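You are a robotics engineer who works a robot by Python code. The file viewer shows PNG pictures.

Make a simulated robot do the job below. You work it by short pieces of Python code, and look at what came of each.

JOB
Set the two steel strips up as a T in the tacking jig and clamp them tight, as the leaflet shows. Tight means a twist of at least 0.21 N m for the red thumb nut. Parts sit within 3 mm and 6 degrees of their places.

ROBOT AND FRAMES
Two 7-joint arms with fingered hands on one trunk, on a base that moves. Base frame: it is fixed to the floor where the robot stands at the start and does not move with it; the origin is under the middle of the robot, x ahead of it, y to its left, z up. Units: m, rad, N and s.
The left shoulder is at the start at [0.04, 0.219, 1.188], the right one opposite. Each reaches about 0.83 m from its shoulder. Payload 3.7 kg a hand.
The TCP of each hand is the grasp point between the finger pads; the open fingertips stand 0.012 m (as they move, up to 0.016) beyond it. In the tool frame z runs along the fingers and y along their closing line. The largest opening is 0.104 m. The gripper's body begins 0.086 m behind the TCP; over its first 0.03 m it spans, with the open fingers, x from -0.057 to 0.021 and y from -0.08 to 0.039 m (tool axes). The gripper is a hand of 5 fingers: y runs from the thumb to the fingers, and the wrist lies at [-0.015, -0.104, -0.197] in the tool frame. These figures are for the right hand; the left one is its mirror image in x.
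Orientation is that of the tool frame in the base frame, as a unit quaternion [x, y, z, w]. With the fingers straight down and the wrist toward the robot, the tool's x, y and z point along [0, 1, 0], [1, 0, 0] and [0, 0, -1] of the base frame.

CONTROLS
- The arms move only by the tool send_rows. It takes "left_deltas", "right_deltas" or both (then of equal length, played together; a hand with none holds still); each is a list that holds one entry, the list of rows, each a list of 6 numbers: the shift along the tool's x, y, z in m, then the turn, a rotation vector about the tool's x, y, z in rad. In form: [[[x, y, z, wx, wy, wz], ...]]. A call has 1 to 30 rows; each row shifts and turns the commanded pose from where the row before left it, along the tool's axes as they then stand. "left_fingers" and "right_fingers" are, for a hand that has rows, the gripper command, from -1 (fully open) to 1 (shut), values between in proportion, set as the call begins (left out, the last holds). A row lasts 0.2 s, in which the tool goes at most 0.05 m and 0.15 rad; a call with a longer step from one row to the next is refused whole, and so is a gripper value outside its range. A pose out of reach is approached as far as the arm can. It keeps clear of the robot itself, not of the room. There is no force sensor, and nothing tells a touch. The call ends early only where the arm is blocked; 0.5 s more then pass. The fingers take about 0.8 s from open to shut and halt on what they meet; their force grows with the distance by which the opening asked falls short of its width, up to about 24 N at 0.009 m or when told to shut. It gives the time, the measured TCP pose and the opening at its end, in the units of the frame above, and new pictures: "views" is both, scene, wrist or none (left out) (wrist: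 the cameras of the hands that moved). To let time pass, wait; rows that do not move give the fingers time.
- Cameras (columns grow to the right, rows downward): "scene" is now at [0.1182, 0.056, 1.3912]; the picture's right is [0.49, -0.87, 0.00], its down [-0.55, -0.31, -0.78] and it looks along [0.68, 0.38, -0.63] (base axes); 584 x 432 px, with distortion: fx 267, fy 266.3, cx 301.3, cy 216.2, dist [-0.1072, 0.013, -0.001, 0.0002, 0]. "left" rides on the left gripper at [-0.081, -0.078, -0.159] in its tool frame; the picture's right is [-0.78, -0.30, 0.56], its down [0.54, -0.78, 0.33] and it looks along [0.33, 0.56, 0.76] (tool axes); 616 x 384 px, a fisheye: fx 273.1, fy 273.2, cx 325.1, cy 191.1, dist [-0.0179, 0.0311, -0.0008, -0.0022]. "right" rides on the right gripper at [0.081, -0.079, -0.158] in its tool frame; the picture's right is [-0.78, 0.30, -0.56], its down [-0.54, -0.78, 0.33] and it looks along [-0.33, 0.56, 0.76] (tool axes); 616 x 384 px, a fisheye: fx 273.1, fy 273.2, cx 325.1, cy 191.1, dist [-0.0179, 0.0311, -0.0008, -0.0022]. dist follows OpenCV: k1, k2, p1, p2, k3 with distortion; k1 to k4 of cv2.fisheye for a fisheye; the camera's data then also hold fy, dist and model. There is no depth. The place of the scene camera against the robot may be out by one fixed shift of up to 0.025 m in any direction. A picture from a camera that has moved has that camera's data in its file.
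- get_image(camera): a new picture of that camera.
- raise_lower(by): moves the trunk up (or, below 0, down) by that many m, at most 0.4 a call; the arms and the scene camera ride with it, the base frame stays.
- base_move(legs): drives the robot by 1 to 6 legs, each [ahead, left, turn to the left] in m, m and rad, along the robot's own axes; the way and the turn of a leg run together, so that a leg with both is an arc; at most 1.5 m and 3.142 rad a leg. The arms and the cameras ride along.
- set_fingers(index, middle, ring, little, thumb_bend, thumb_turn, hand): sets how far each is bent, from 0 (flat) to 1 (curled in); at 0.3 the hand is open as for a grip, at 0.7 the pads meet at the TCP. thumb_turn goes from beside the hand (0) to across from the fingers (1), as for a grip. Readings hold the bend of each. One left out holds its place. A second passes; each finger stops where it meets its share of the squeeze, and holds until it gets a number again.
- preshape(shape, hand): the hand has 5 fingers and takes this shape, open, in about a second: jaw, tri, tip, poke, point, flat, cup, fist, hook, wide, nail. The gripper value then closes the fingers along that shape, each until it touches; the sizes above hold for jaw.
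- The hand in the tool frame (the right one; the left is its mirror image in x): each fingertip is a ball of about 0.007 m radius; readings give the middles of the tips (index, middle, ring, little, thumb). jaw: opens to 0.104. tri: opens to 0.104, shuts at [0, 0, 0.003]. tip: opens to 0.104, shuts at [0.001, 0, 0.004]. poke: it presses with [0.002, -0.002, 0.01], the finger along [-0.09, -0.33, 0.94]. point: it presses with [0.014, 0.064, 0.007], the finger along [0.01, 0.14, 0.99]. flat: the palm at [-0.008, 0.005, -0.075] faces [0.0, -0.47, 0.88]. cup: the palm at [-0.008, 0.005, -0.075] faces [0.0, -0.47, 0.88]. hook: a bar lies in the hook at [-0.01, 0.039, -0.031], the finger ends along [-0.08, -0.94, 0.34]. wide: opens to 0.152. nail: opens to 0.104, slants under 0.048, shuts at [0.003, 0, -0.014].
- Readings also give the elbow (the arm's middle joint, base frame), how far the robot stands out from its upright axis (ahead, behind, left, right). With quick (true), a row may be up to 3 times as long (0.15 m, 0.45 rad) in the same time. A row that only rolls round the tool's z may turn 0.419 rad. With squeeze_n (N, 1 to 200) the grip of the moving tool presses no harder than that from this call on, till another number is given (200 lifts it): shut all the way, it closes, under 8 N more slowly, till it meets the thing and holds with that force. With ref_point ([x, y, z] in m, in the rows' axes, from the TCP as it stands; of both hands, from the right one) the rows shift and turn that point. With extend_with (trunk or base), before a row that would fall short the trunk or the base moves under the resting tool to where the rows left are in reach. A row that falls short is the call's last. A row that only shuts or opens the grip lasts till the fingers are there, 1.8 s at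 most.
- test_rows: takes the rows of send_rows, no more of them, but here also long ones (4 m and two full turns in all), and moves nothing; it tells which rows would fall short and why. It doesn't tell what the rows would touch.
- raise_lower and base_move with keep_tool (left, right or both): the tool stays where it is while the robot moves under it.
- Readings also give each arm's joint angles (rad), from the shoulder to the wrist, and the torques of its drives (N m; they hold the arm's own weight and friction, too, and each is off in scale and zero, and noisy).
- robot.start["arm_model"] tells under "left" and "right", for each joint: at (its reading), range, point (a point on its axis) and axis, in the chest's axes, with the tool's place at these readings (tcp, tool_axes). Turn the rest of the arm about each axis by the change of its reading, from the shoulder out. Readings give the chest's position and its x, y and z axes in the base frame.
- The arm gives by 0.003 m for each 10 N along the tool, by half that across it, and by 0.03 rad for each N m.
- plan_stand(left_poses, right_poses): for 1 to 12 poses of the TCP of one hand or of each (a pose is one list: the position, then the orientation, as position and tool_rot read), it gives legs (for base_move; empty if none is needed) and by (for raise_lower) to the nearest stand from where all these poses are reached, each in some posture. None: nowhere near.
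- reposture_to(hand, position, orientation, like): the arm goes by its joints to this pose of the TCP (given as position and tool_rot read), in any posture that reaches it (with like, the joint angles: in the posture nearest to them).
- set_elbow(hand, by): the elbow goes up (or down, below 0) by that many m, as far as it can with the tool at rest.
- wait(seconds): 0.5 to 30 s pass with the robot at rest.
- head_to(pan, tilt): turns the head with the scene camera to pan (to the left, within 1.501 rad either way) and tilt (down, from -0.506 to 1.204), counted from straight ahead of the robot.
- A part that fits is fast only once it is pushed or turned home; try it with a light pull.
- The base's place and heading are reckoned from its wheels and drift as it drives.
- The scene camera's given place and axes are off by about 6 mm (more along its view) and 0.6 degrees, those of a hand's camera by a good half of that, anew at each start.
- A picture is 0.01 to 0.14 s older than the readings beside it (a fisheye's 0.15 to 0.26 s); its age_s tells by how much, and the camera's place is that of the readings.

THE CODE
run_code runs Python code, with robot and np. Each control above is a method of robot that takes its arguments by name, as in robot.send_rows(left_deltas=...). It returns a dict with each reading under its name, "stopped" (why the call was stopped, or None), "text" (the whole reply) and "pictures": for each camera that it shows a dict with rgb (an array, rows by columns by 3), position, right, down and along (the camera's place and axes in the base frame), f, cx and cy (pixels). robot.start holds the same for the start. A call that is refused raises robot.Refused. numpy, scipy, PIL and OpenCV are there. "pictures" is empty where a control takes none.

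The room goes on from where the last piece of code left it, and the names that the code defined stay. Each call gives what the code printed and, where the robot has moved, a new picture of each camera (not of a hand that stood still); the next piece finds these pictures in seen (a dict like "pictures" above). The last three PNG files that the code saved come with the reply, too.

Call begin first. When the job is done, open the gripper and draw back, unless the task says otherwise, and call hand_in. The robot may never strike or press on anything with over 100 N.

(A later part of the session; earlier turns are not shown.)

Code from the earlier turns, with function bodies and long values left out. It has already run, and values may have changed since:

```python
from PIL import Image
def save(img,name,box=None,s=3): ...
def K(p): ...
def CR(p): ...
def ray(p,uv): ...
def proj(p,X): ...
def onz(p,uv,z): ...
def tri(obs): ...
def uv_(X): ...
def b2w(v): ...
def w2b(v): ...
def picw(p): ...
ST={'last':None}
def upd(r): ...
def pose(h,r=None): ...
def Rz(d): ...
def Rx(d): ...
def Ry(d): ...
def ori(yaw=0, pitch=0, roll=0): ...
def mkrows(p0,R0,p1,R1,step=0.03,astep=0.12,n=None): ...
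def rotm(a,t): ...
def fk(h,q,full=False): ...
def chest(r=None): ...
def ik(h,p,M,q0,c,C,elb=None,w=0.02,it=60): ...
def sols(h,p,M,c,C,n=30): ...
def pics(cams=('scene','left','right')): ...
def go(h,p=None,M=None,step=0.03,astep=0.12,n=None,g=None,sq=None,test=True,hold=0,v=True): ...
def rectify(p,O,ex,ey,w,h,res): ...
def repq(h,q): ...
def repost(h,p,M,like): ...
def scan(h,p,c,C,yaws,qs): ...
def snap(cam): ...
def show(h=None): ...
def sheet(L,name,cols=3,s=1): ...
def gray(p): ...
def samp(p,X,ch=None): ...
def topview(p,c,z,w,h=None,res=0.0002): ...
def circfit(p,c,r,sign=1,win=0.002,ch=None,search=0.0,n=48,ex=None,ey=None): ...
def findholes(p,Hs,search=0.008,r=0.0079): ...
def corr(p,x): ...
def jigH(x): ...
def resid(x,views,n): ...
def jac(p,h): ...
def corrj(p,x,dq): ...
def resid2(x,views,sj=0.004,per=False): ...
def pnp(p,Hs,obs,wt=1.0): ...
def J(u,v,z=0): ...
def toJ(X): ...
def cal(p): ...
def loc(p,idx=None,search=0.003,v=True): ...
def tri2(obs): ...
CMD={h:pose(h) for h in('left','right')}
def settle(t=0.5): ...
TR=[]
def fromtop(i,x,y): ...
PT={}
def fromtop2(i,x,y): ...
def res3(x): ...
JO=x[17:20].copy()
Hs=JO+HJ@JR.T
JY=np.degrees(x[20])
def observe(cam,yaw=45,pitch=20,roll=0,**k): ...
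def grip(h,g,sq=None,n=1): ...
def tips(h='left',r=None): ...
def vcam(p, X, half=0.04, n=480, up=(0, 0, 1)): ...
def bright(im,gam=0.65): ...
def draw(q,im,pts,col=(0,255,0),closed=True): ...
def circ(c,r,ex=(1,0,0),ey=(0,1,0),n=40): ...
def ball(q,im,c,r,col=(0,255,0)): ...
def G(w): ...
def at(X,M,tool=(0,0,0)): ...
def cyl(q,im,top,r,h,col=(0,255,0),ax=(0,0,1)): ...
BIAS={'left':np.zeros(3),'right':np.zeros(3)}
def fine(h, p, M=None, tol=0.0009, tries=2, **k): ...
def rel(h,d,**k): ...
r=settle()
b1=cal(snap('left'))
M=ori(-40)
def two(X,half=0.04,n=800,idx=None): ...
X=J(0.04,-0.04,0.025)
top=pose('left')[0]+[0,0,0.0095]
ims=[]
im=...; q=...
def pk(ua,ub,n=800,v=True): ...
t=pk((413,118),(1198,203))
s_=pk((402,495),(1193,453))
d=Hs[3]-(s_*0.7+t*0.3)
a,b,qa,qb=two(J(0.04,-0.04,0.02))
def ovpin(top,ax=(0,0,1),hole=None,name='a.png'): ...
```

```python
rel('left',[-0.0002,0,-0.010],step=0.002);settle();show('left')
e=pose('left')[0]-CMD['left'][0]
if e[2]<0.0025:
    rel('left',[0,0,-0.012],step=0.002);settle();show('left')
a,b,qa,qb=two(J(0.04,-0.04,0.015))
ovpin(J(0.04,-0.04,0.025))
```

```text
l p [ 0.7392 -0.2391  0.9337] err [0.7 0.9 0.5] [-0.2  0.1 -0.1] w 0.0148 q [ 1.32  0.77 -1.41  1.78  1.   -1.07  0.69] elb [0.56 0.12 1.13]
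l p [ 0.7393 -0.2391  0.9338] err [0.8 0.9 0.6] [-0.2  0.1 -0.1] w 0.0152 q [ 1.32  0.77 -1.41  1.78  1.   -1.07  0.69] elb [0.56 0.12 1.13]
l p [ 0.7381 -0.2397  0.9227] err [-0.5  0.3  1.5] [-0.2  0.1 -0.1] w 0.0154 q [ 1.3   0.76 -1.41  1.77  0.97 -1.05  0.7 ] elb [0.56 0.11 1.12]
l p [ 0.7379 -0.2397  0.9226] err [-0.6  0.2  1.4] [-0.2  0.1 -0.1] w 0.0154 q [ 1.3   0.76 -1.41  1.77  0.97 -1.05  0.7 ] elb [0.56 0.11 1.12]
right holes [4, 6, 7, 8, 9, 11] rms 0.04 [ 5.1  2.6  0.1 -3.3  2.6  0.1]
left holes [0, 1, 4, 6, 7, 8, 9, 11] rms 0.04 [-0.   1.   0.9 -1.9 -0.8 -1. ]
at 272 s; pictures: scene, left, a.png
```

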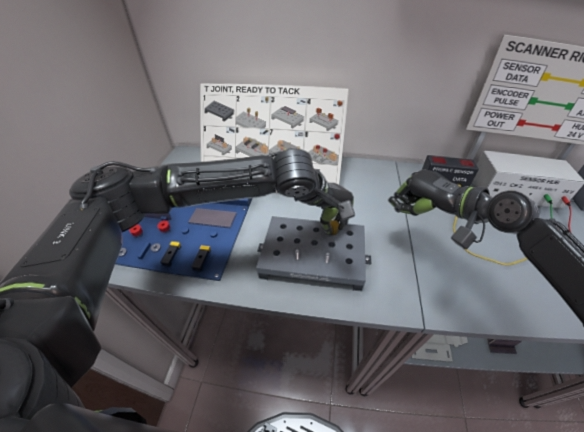

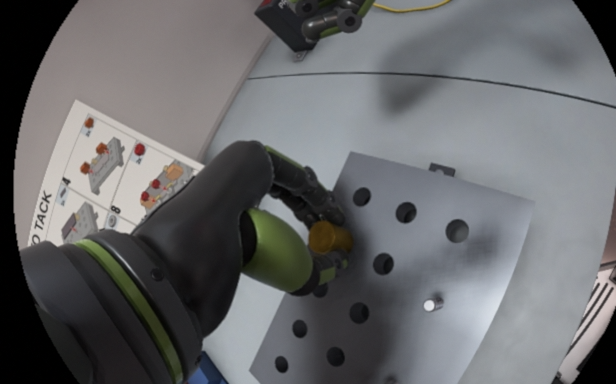

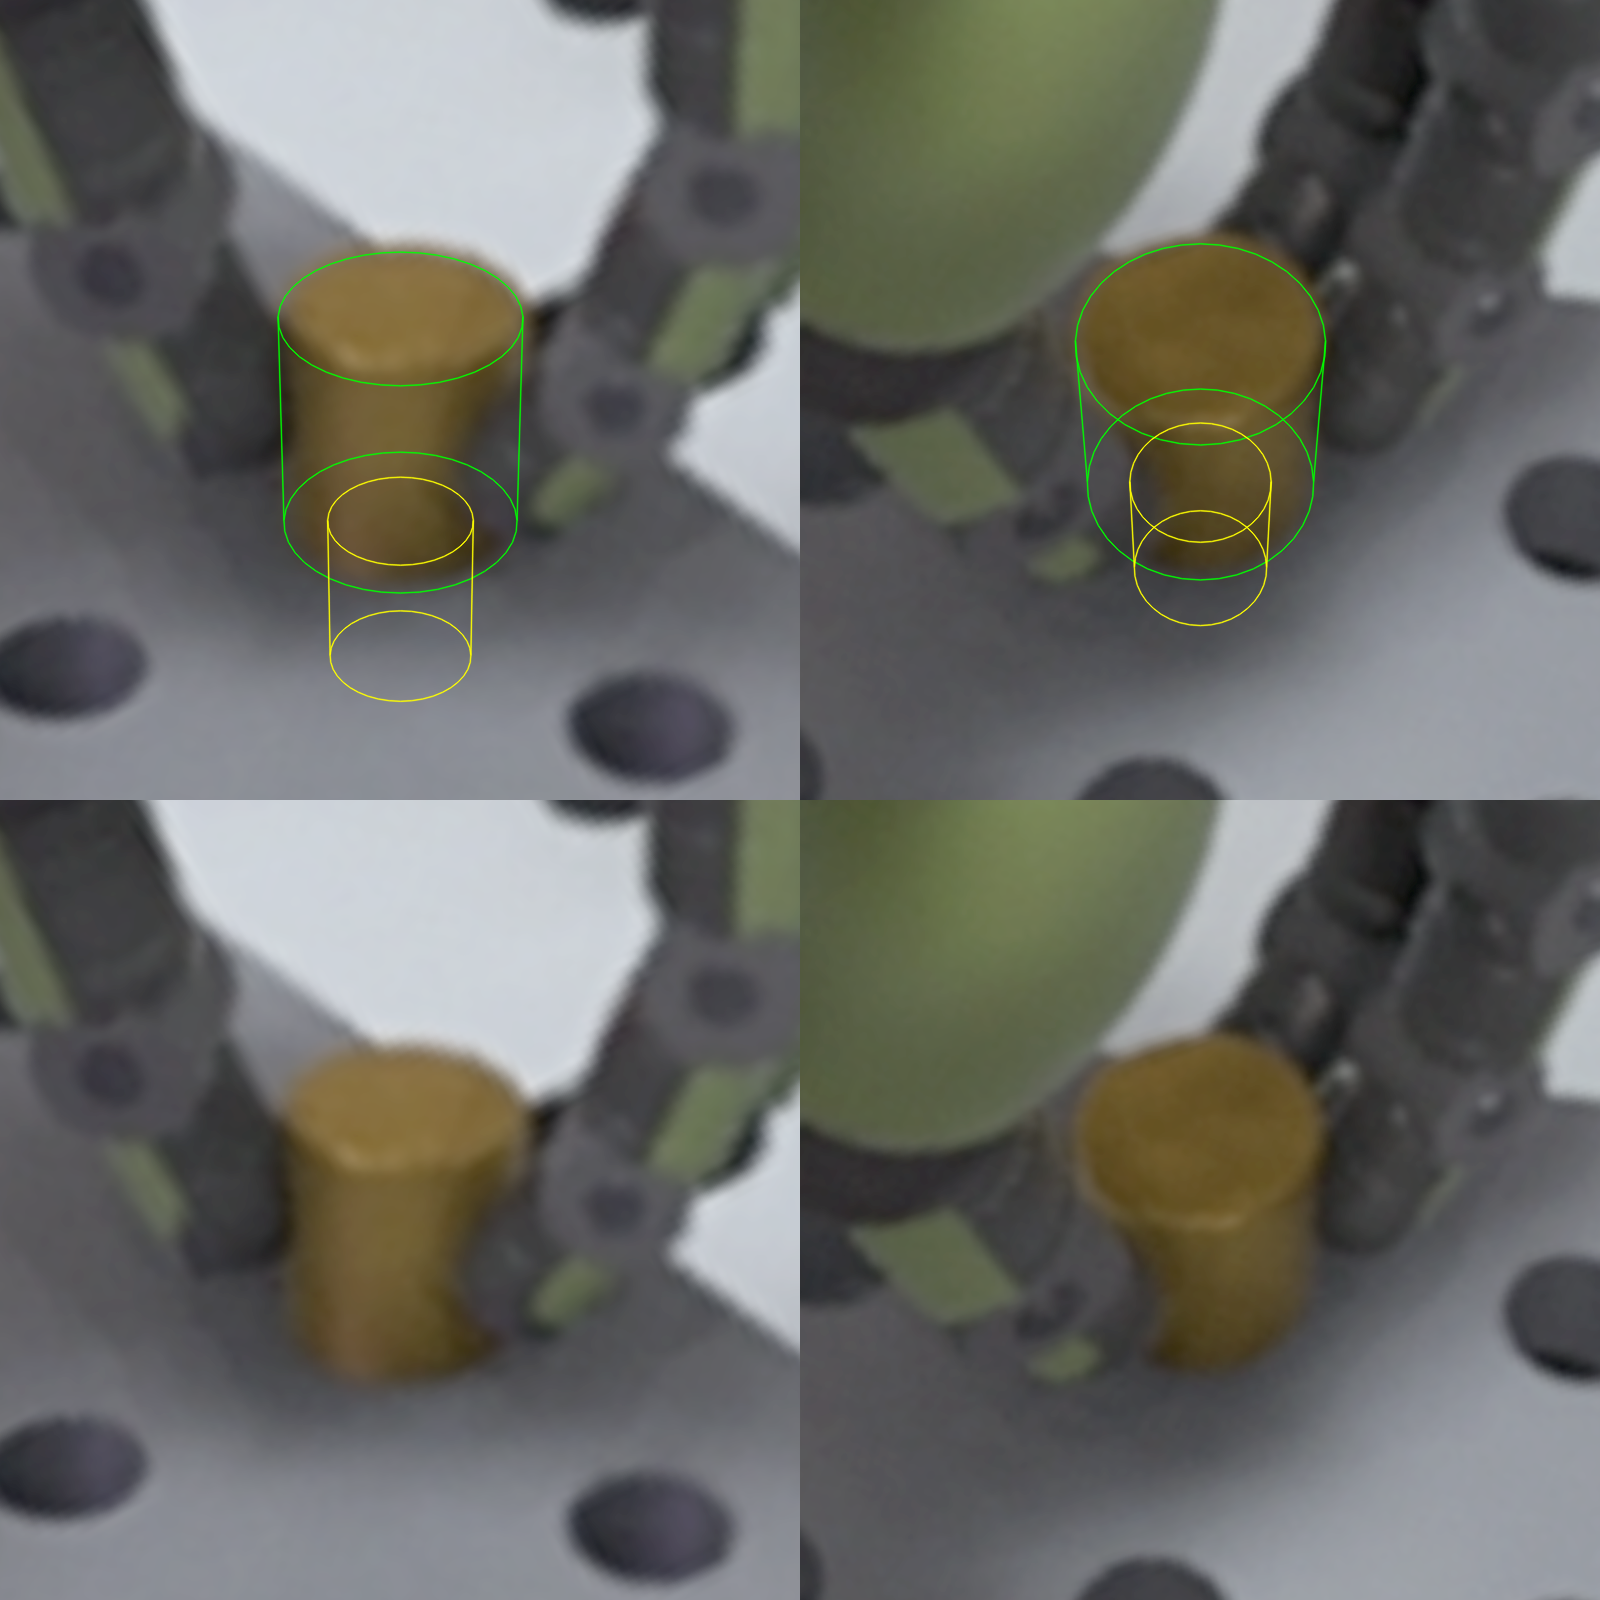

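```python
rel('left',[0,0,-0.0025],step=0.001);settle();show('left');print(ST['last']['left_joint torques'])
grip('left',G(0.04));rel('left',[0,0,0.035],step=0.008);settle()
a,b,qa,qb=two(J(0.04,-0.04,0.015),n=700)
ovpin(J(0.04,-0.04,0.025))
```

```text
l p [ 0.7376 -0.2407  0.9223] err [-0.9 -0.7  3.6] [-0.3 -0.1 -0.1] w 0.0159 q [ 1.29  0.76 -1.41  1.77  0.97 -1.04  0.7 ] elb [0.56 0.12 1.12]
l p [ 0.7377 -0.2407  0.9222] err [-0.8 -0.8  3.5] [-0.3 -0.1 -0.1] w 0.0159 q [ 1.29  0.76 -1.41  1.77  0.97 -1.04  0.7 ] elb [0.56 0.12 1.12]
[13.71, 1.12, 5.6, 0.99, -0.66, 0.44, 0.01]
l p [ 0.7389 -0.2383  0.9534] err [ 0.4  1.6 -0.3] [ 0.   0.  -0.1] w 0.04 q [ 1.36  0.77 -1.4   1.79  1.04 -1.1   0.69] elb [0.57 0.12 1.14]
right holes [2, 4, 5, 6, 7, 8, 9, 11] rms 0.05 [ 5.3  3.   0.3 -2.6  1.7  0.9]
left holes [0, 1, 4, 6, 7, 8, 9, 11] rms 0.04 [ 0.9 -1.1  1.  -1.1 -1.2 -0. ]
at 277 s; pictures: scene, left, a.png
```

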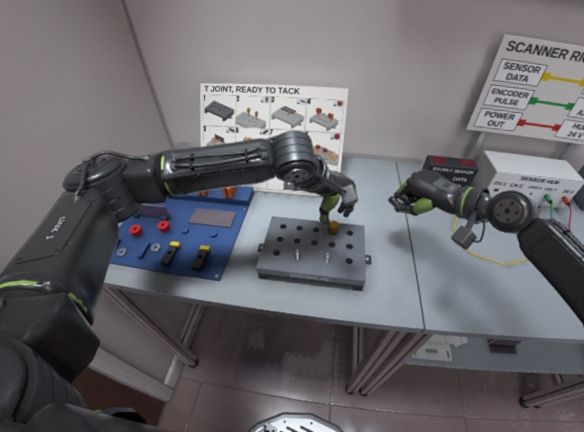

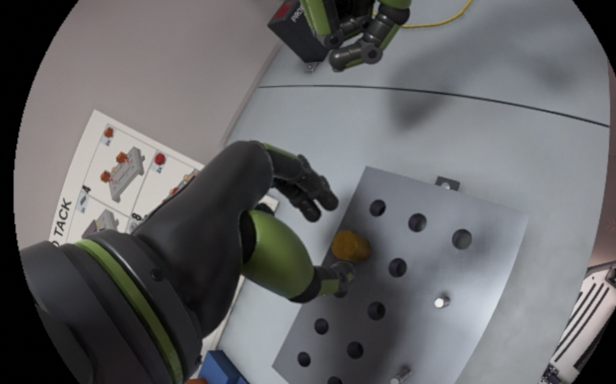

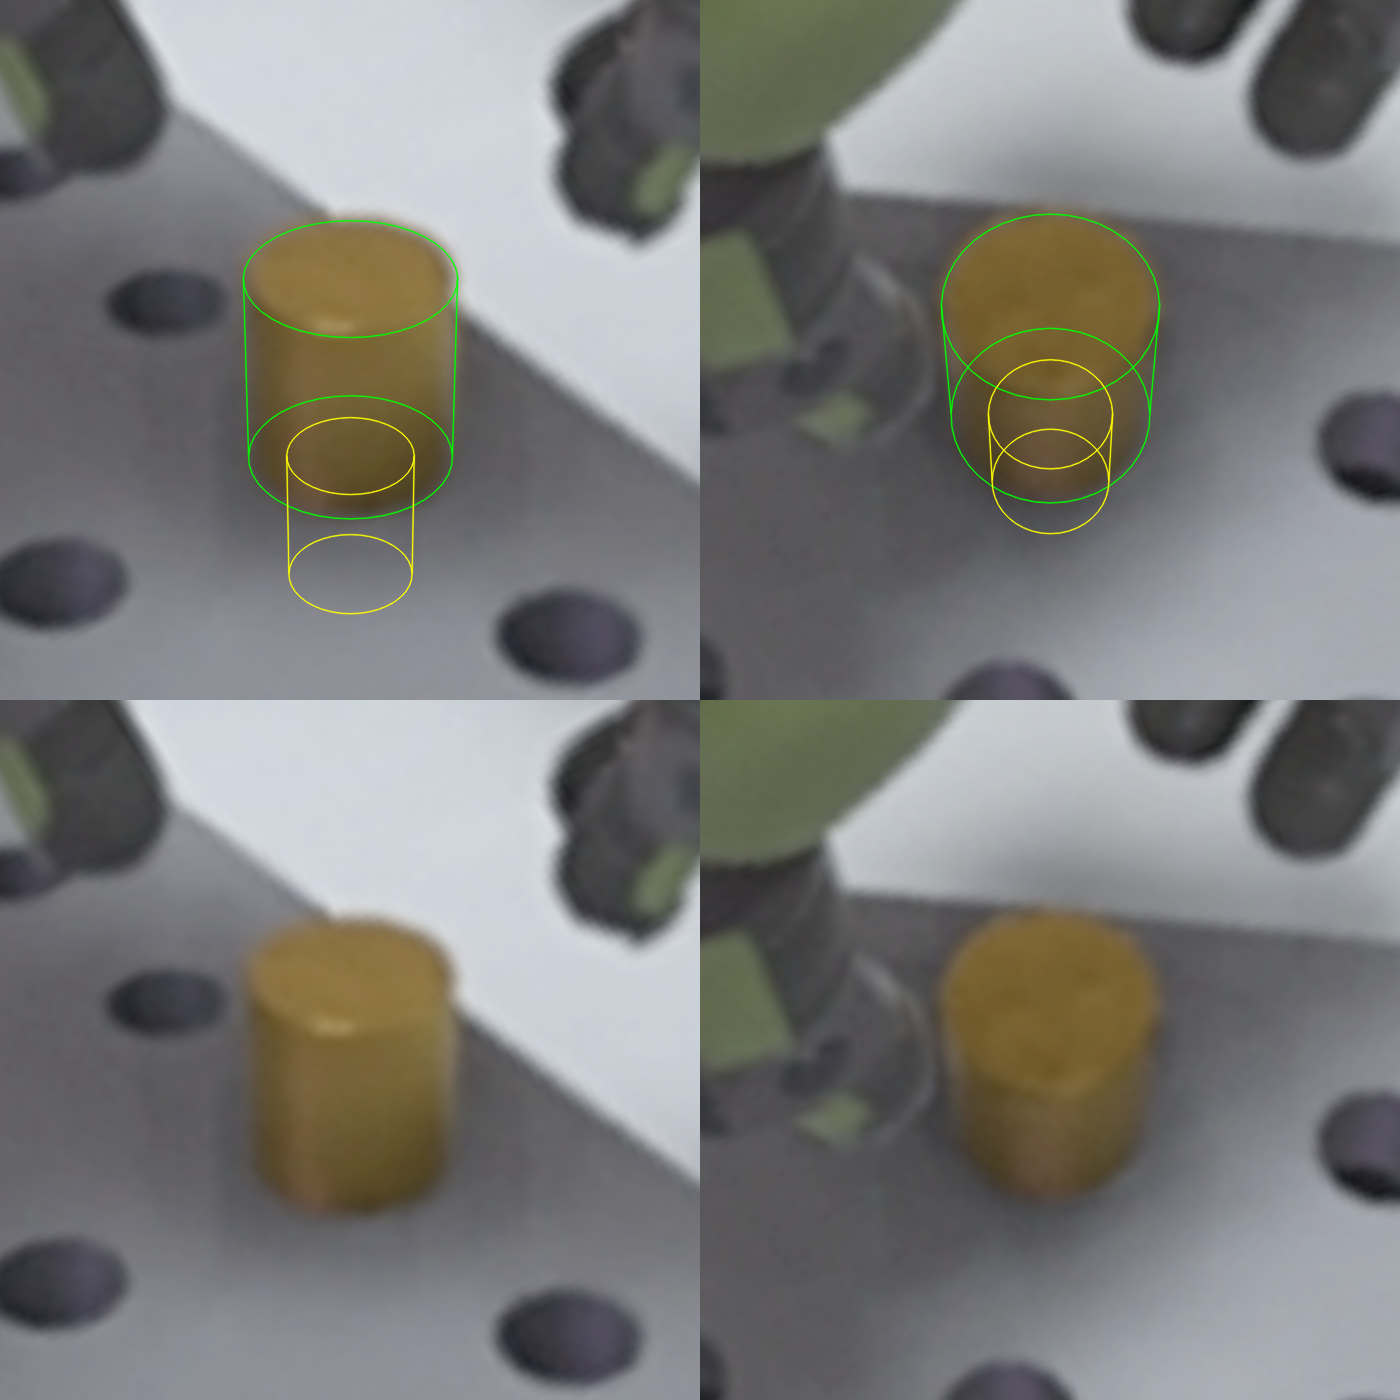

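```python
go('left',J(0.03,-0.02,0.10),v=False)
M=ori(10)
go('left',[0.80,0.2,1.01],M,v=False)
go('left',at(PT['p2']+[0,0,0.05],M),M,g=G(0.044))
fine('left',at(PT['p2']+[0,0,0.022],M),M,step=0.01)
b0=cal(snap('left'))
q=vcam(b0,PT['p2'],0.04,700);im=bright(q['rgb']);cyl(q,im,PT['p2'],0.012,0.025);Image.fromarray(im).save('a.png')
```

```text
l p [0.87   0.2956 0.9635] err [0.1 1.1 0.3] [-0.1  0.3  0. ] w 0.0432 q [ 1.24  1.26 -1.16  0.88  1.38 -0.94  0.08] elb [0.47 0.24 1.16]
l at [0.8697 0.2946 0.9338] err [-0.2  0.1 -1.4] bias [-2.2 -1.5 -0.3] w 0.0432
at 287 s; pictures: scene, left, a.png
```

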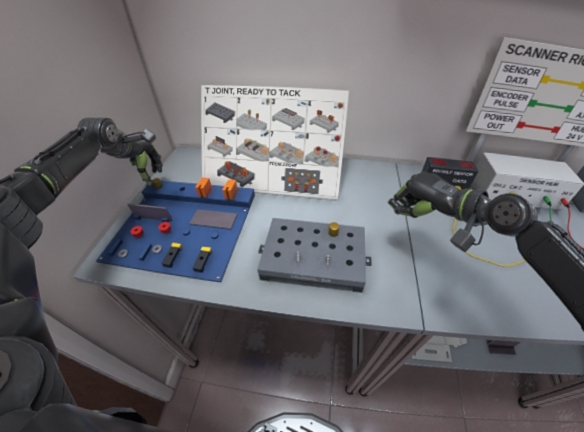

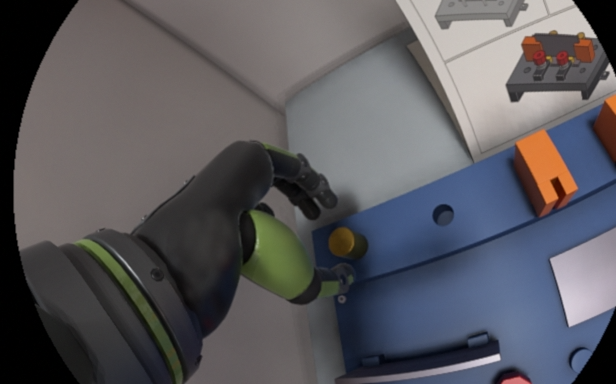

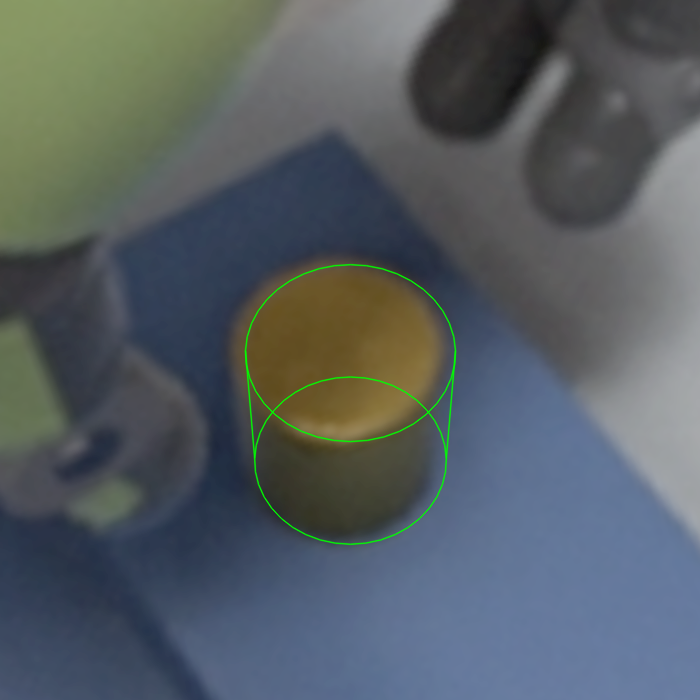

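```python
X=onz(q,(338,346),PT['p2'][2]);p,Mm=pose('left');d=X-p-M@[0,0.001,0];d[2]=0;print(d)
rel('left',d+[0,0,-0.0295],step=0.008);settle()
r=grip('left',1,sq=14);r=settle();print(r['left_grip_width'],r['left_fingertips'])
rel('left',[0,0,0.012],step=0.004);rel('left',[0,0,0.04],step=0.008)
go('left',[0.80,0.16,1.01],ori(-10),v=False)
M=ori(-40)
go('left',J(0.04,0.04,0.10),M,v=False)
BIAS['left']=np.array([0.0005,-0.0005,0.0005])
fine('left',J(0.039,0.04,0.04),M,step=0.015)
a,b,qa,qb=two(J(0.04,0.04,0.02))
ovpin(J(0.04,0.04,0.050),hole=1)
```

```text
[-0.0005  0.0011  0.    ]
l p [0.8677 0.2947 0.9024] err [ 0.5  0.6 -3. ] [0.  0.2 0.1] w 0.0432 q [ 1.09  1.23 -1.16  0.85  1.43 -0.8   0.08] elb [0.47 0.24 1.14]
0.0177 [[-0.0087, 0.0148, 0.0045], [0.0103, 0.0154, 0.0042], [0.0249, -0.0051, -0.0655], [0.0375, -0.0062, -0.0706], [-0.0008, -0.0157, 0.0017]]
l p [0.8677 0.2964 0.9165] err [ 0.4  2.3 -0.9] [-0.1  0.1  0. ] w 0.0177 q [ 1.12  1.25 -1.15  0.86  1.42 -0.83  0.08] elb [0.47 0.24 1.15]
l p [0.868  0.2933 0.9565] err [ 0.8 -0.7 -0.9] [-0.1  0.1  0. ] w 0.015 q [ 1.2   1.27 -1.12  0.9   1.37 -0.93  0.1 ] elb [0.47 0.24 1.16]
l at [ 0.7387 -0.1594  0.9479] err [-0.4 -0.6  0.6] bias [ 0.5 -0.5  0.5] w 0.0163
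right holes [2, 4, 6, 7, 8, 9, 11] rms 0.05 [ 5.5  1.   1.3 -3.4  2.3 -0.7]
left holes [0, 2, 4, 5, 6, 7, 8, 9, 10, 11] rms 0.04 [ 1.2 -0.5  0.2  1.1 -0.1 -0.5]
at 301 s; pictures: scene, left, a.png
```

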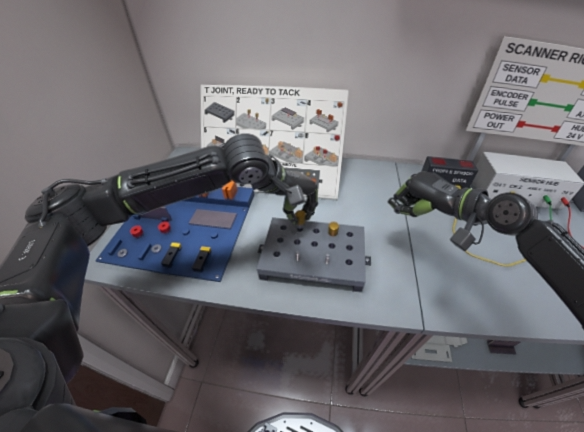

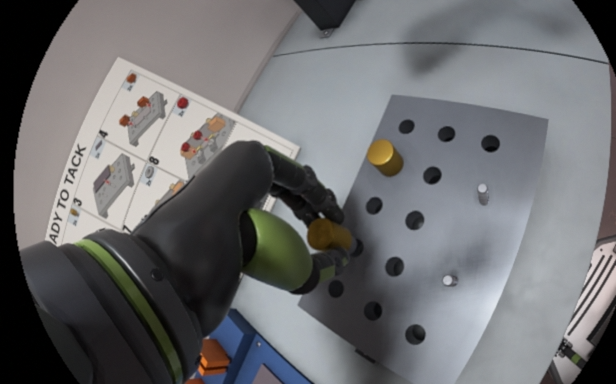

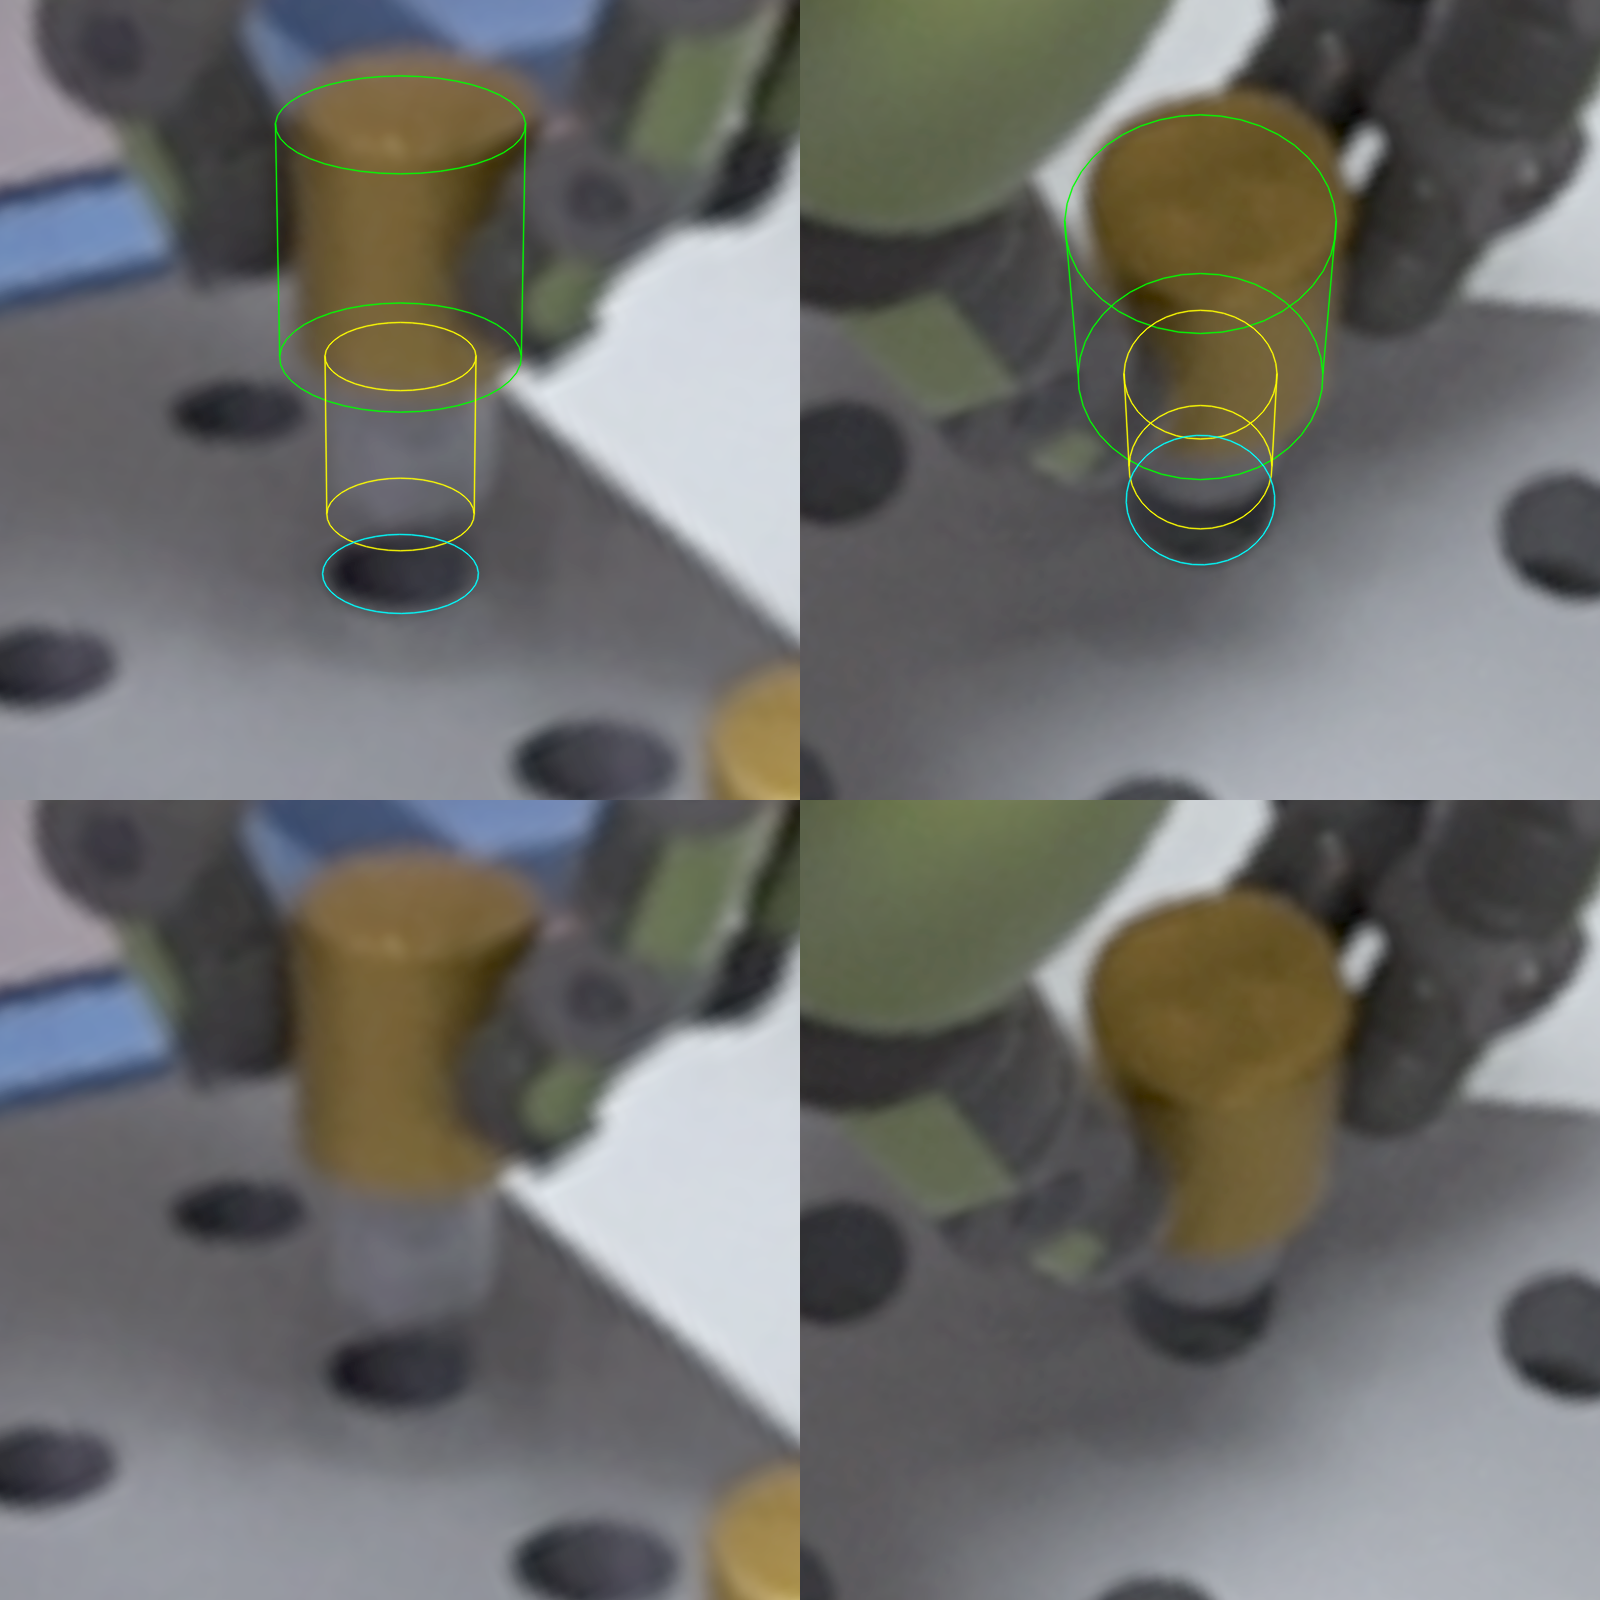

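```python
t=pk((417,104),(1218,197));s_=pk((412,495),(1212,446))
d=Hs[1]-(s_*0.7+t*0.3);d[2]=-(s_[2]-JO[2]-0.003);print(d)
rel('left',d,step=0.003);settle()
a,b,qa,qb=two(J(0.04,0.04,0.02),n=700)
ovpin(J(0.04,0.04,0.046),hole=1)
```

```text
[41.  38.5 52.3] [[-0.3, 0.2], [0.1, -0.4]]
[40.9 38.9  9.5] [[0.9, -0.6], [-0.3, 1.1]]
[-0.0009  0.0012 -0.0065]
l p [ 0.7387 -0.1588  0.9397] err [-0.  -0.7 -1.5] [-0.   0.1 -0.2] w 0.0163 q [ 1.13  0.97 -1.17  1.87  1.05 -1.09  0.5 ] elb [0.53 0.18 1.12]
right holes [2, 4, 6, 7, 8, 9, 11] rms 0.05 [ 5.5  1.1  1.3 -3.1  2.2 -0.4]
left holes [0, 2, 4, 5, 6, 7, 8, 9, 10, 11] rms 0.04 [ 0.1  0.3 -0.3  0.8 -0.4 -1.3]
at 303 s; pictures: scene, left, a.png
```

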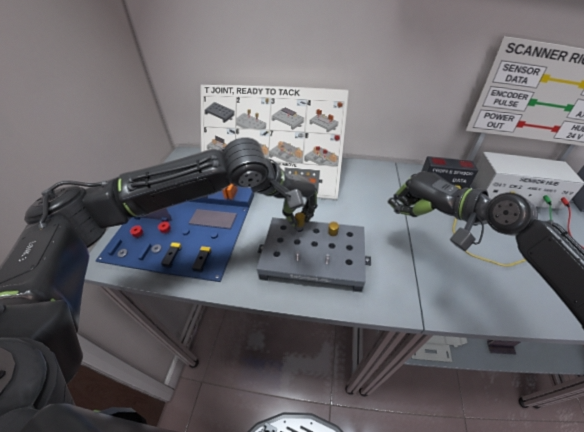

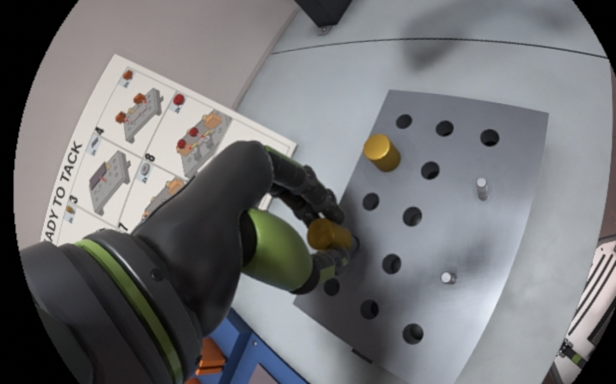

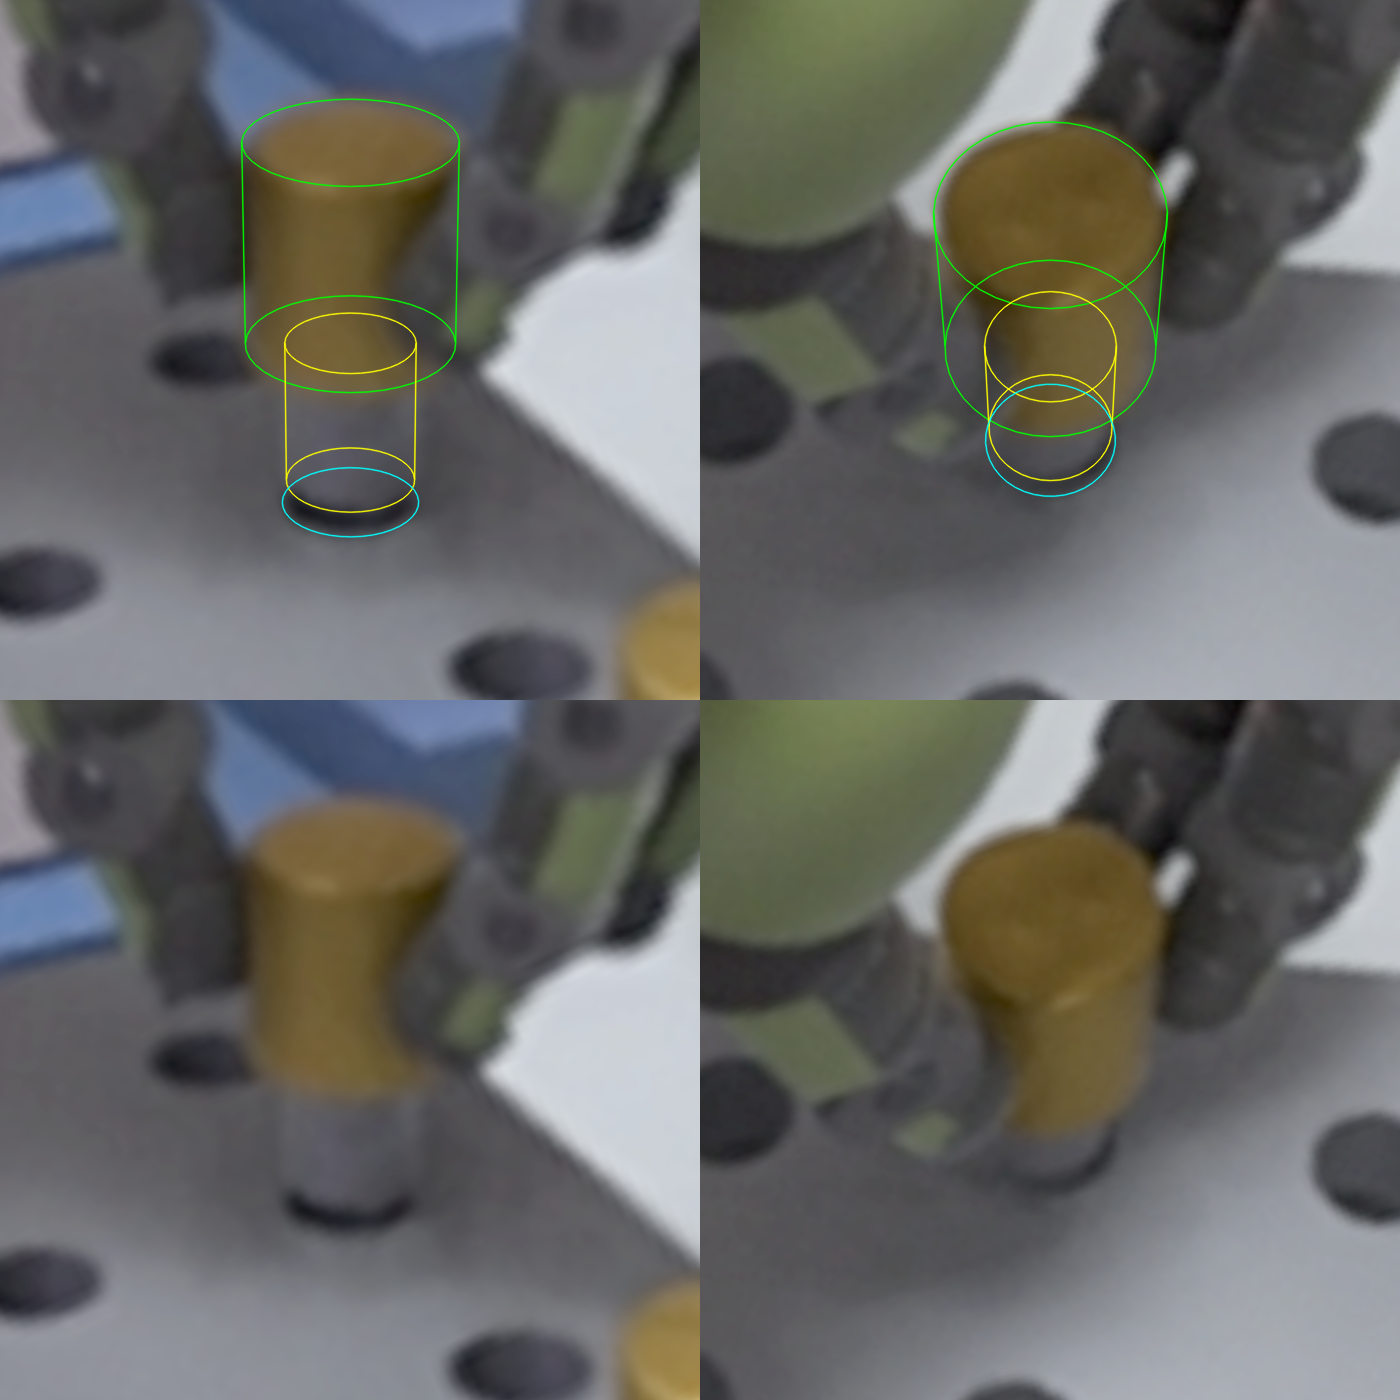

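```python
rel('left',[0,0,-0.010],step=0.002);settle();show('left')
e=pose('left')[0]-CMD['left'][0]
if e[2]<0.002:
    rel('left',[0,0,-0.0125],step=0.002);settle();show('left')
    if pose('left')[0][2]<0.921:
        grip('left',G(0.04));rel('left',[0,0,0.035],step=0.008);settle()
a,b,qa,qb=two(J(0.04,0.04,0.015),n=700)
ovpin(J(0.04,0.04,0.025))
```

```text
l p [ 0.7378 -0.1588  0.9319] err [-0.9 -0.7  0.7] [-0.   0.1 -0.2] w 0.0166 q [ 1.11  0.97 -1.17  1.87  1.04 -1.07  0.5 ] elb [0.52 0.18 1.11]
l p [ 0.7377 -0.1587  0.9319] err [-1.  -0.6  0.7] [-0.1  0.1 -0.2] w 0.0166 q [ 1.11  0.97 -1.17  1.87  1.04 -1.07  0.5 ] elb [0.52 0.18 1.11]
l p [ 0.7381 -0.1586  0.9202] err [-0.6 -0.5  1.5] [-0.1 -0.1  0. ] w 0.0167 q [ 1.09  0.97 -1.18  1.86  1.02 -1.05  0.5 ] elb [0.52 0.18 1.11]
l p [ 0.7382 -0.1587  0.9201] err [-0.5 -0.6  1.4] [0. 0. 0.] w 0.0167 q [ 1.09  0.97 -1.18  1.86  1.02 -1.05  0.5 ] elb [0.52 0.18 1.11]
l p [ 0.7386 -0.1573  0.9536] err [-0.1  0.8 -0.1] [-0.1 -0.  -0.1] w 0.0409 q [ 1.14  0.97 -1.14  1.88  1.08 -1.12  0.48] elb [0.53 0.18 1.12]
right holes [2, 4, 6, 7, 8, 9, 11] rms 0.05 [ 5.5  1.1  1.2 -3.4  2.3 -0.5]
left holes [2, 4, 5, 6, 7, 8, 9, 10, 11] rms 0.03 [-0.2 -0.5 -0.7  0.7  0.1 -1.8]
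at 310 s; pictures: scene, left, a.png
```

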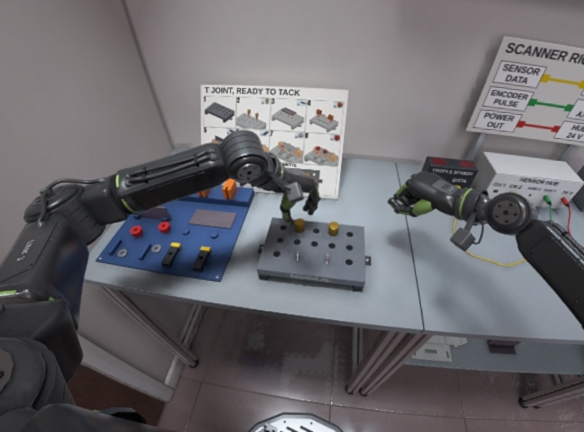

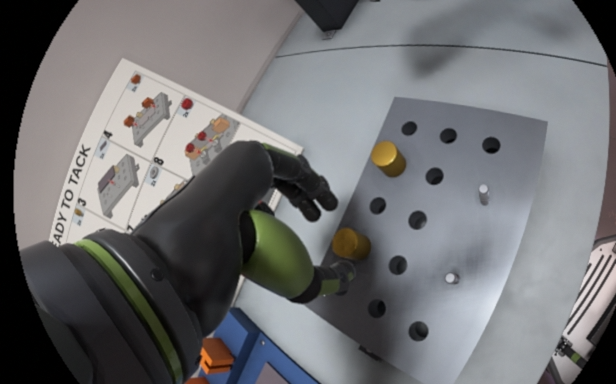

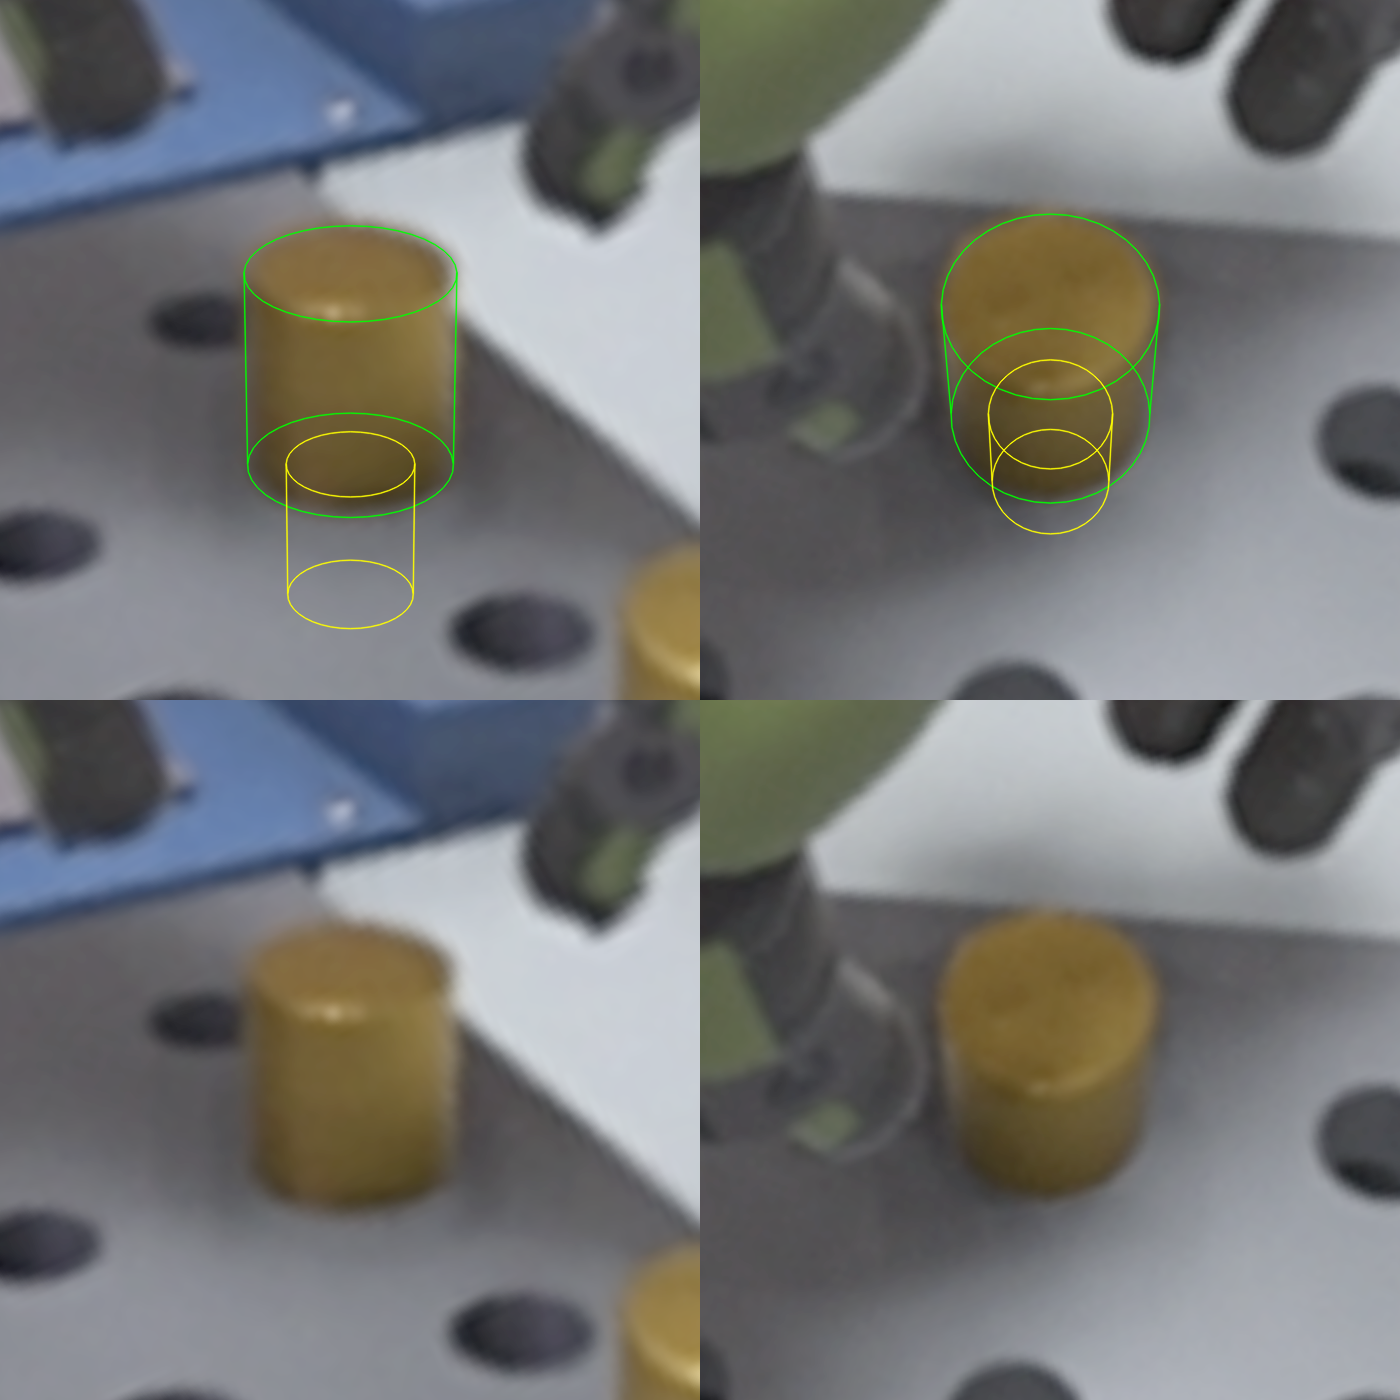

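```python
go('left',J(0.0,0.05,0.10),v=False)
FC=np.mean([PT[k] for k in('fFL','fFR','fNL','fNR')],0);print(FC)
M=ori(JY)
go('left',[0.75,0.088,1.0],M,g=G(0.066),v=False)
BIAS['left']=np.zeros(3)
fine('left',at(FC+[0,0.003,0.045],M),M,step=0.015)
b0=cal(snap('left'))
def box(q,im,c,size,Rm=np.eye(3),col=(0,255,0)):
    # c = centre of top face
    s=np.array(size);cs=np.array([[1,1],[1,-1],[-1,-1],[-1,1]])*s[:2]/2
    T=c+np.c_[cs,np.zeros(4)]@Rm.T;B=T-Rm[:,2]*s[2]
    draw(q,im,T,col);draw(q,im,B,col)
    for i in range(4): draw(q,im,[T[i],B[i]],col,False)
q=vcam(b0,FC+[0,0,0.01],0.08,1200);im=bright(q['rgb']);box(q,im,FC,(0.056,0.12,0.004),Rz(-0.7));sheet([im],'a.png',1)
q2=vcam(cal(TR[6]),FC,0.07,900);Image.fromarray(bright(q2['rgb'])).save('b.png')
print(ST['last']['left_fingertips'])
```

```text
[0.7792 0.0854 0.8738]
l at [0.7762 0.0874 0.9181] err [-1.7 -1.   0.8] bias [-0.8 -1.1  1. ] w 0.0639
[[-0.0081, 0.0398, 0.0034], [0.0074, 0.0401, 0.0036], [0.0252, -0.0065, -0.0551], [0.037, -0.0081, -0.0621], [-0.0005, -0.041, 0.0034]]
at 317 s; pictures: scene, left, a.png, b.png
```

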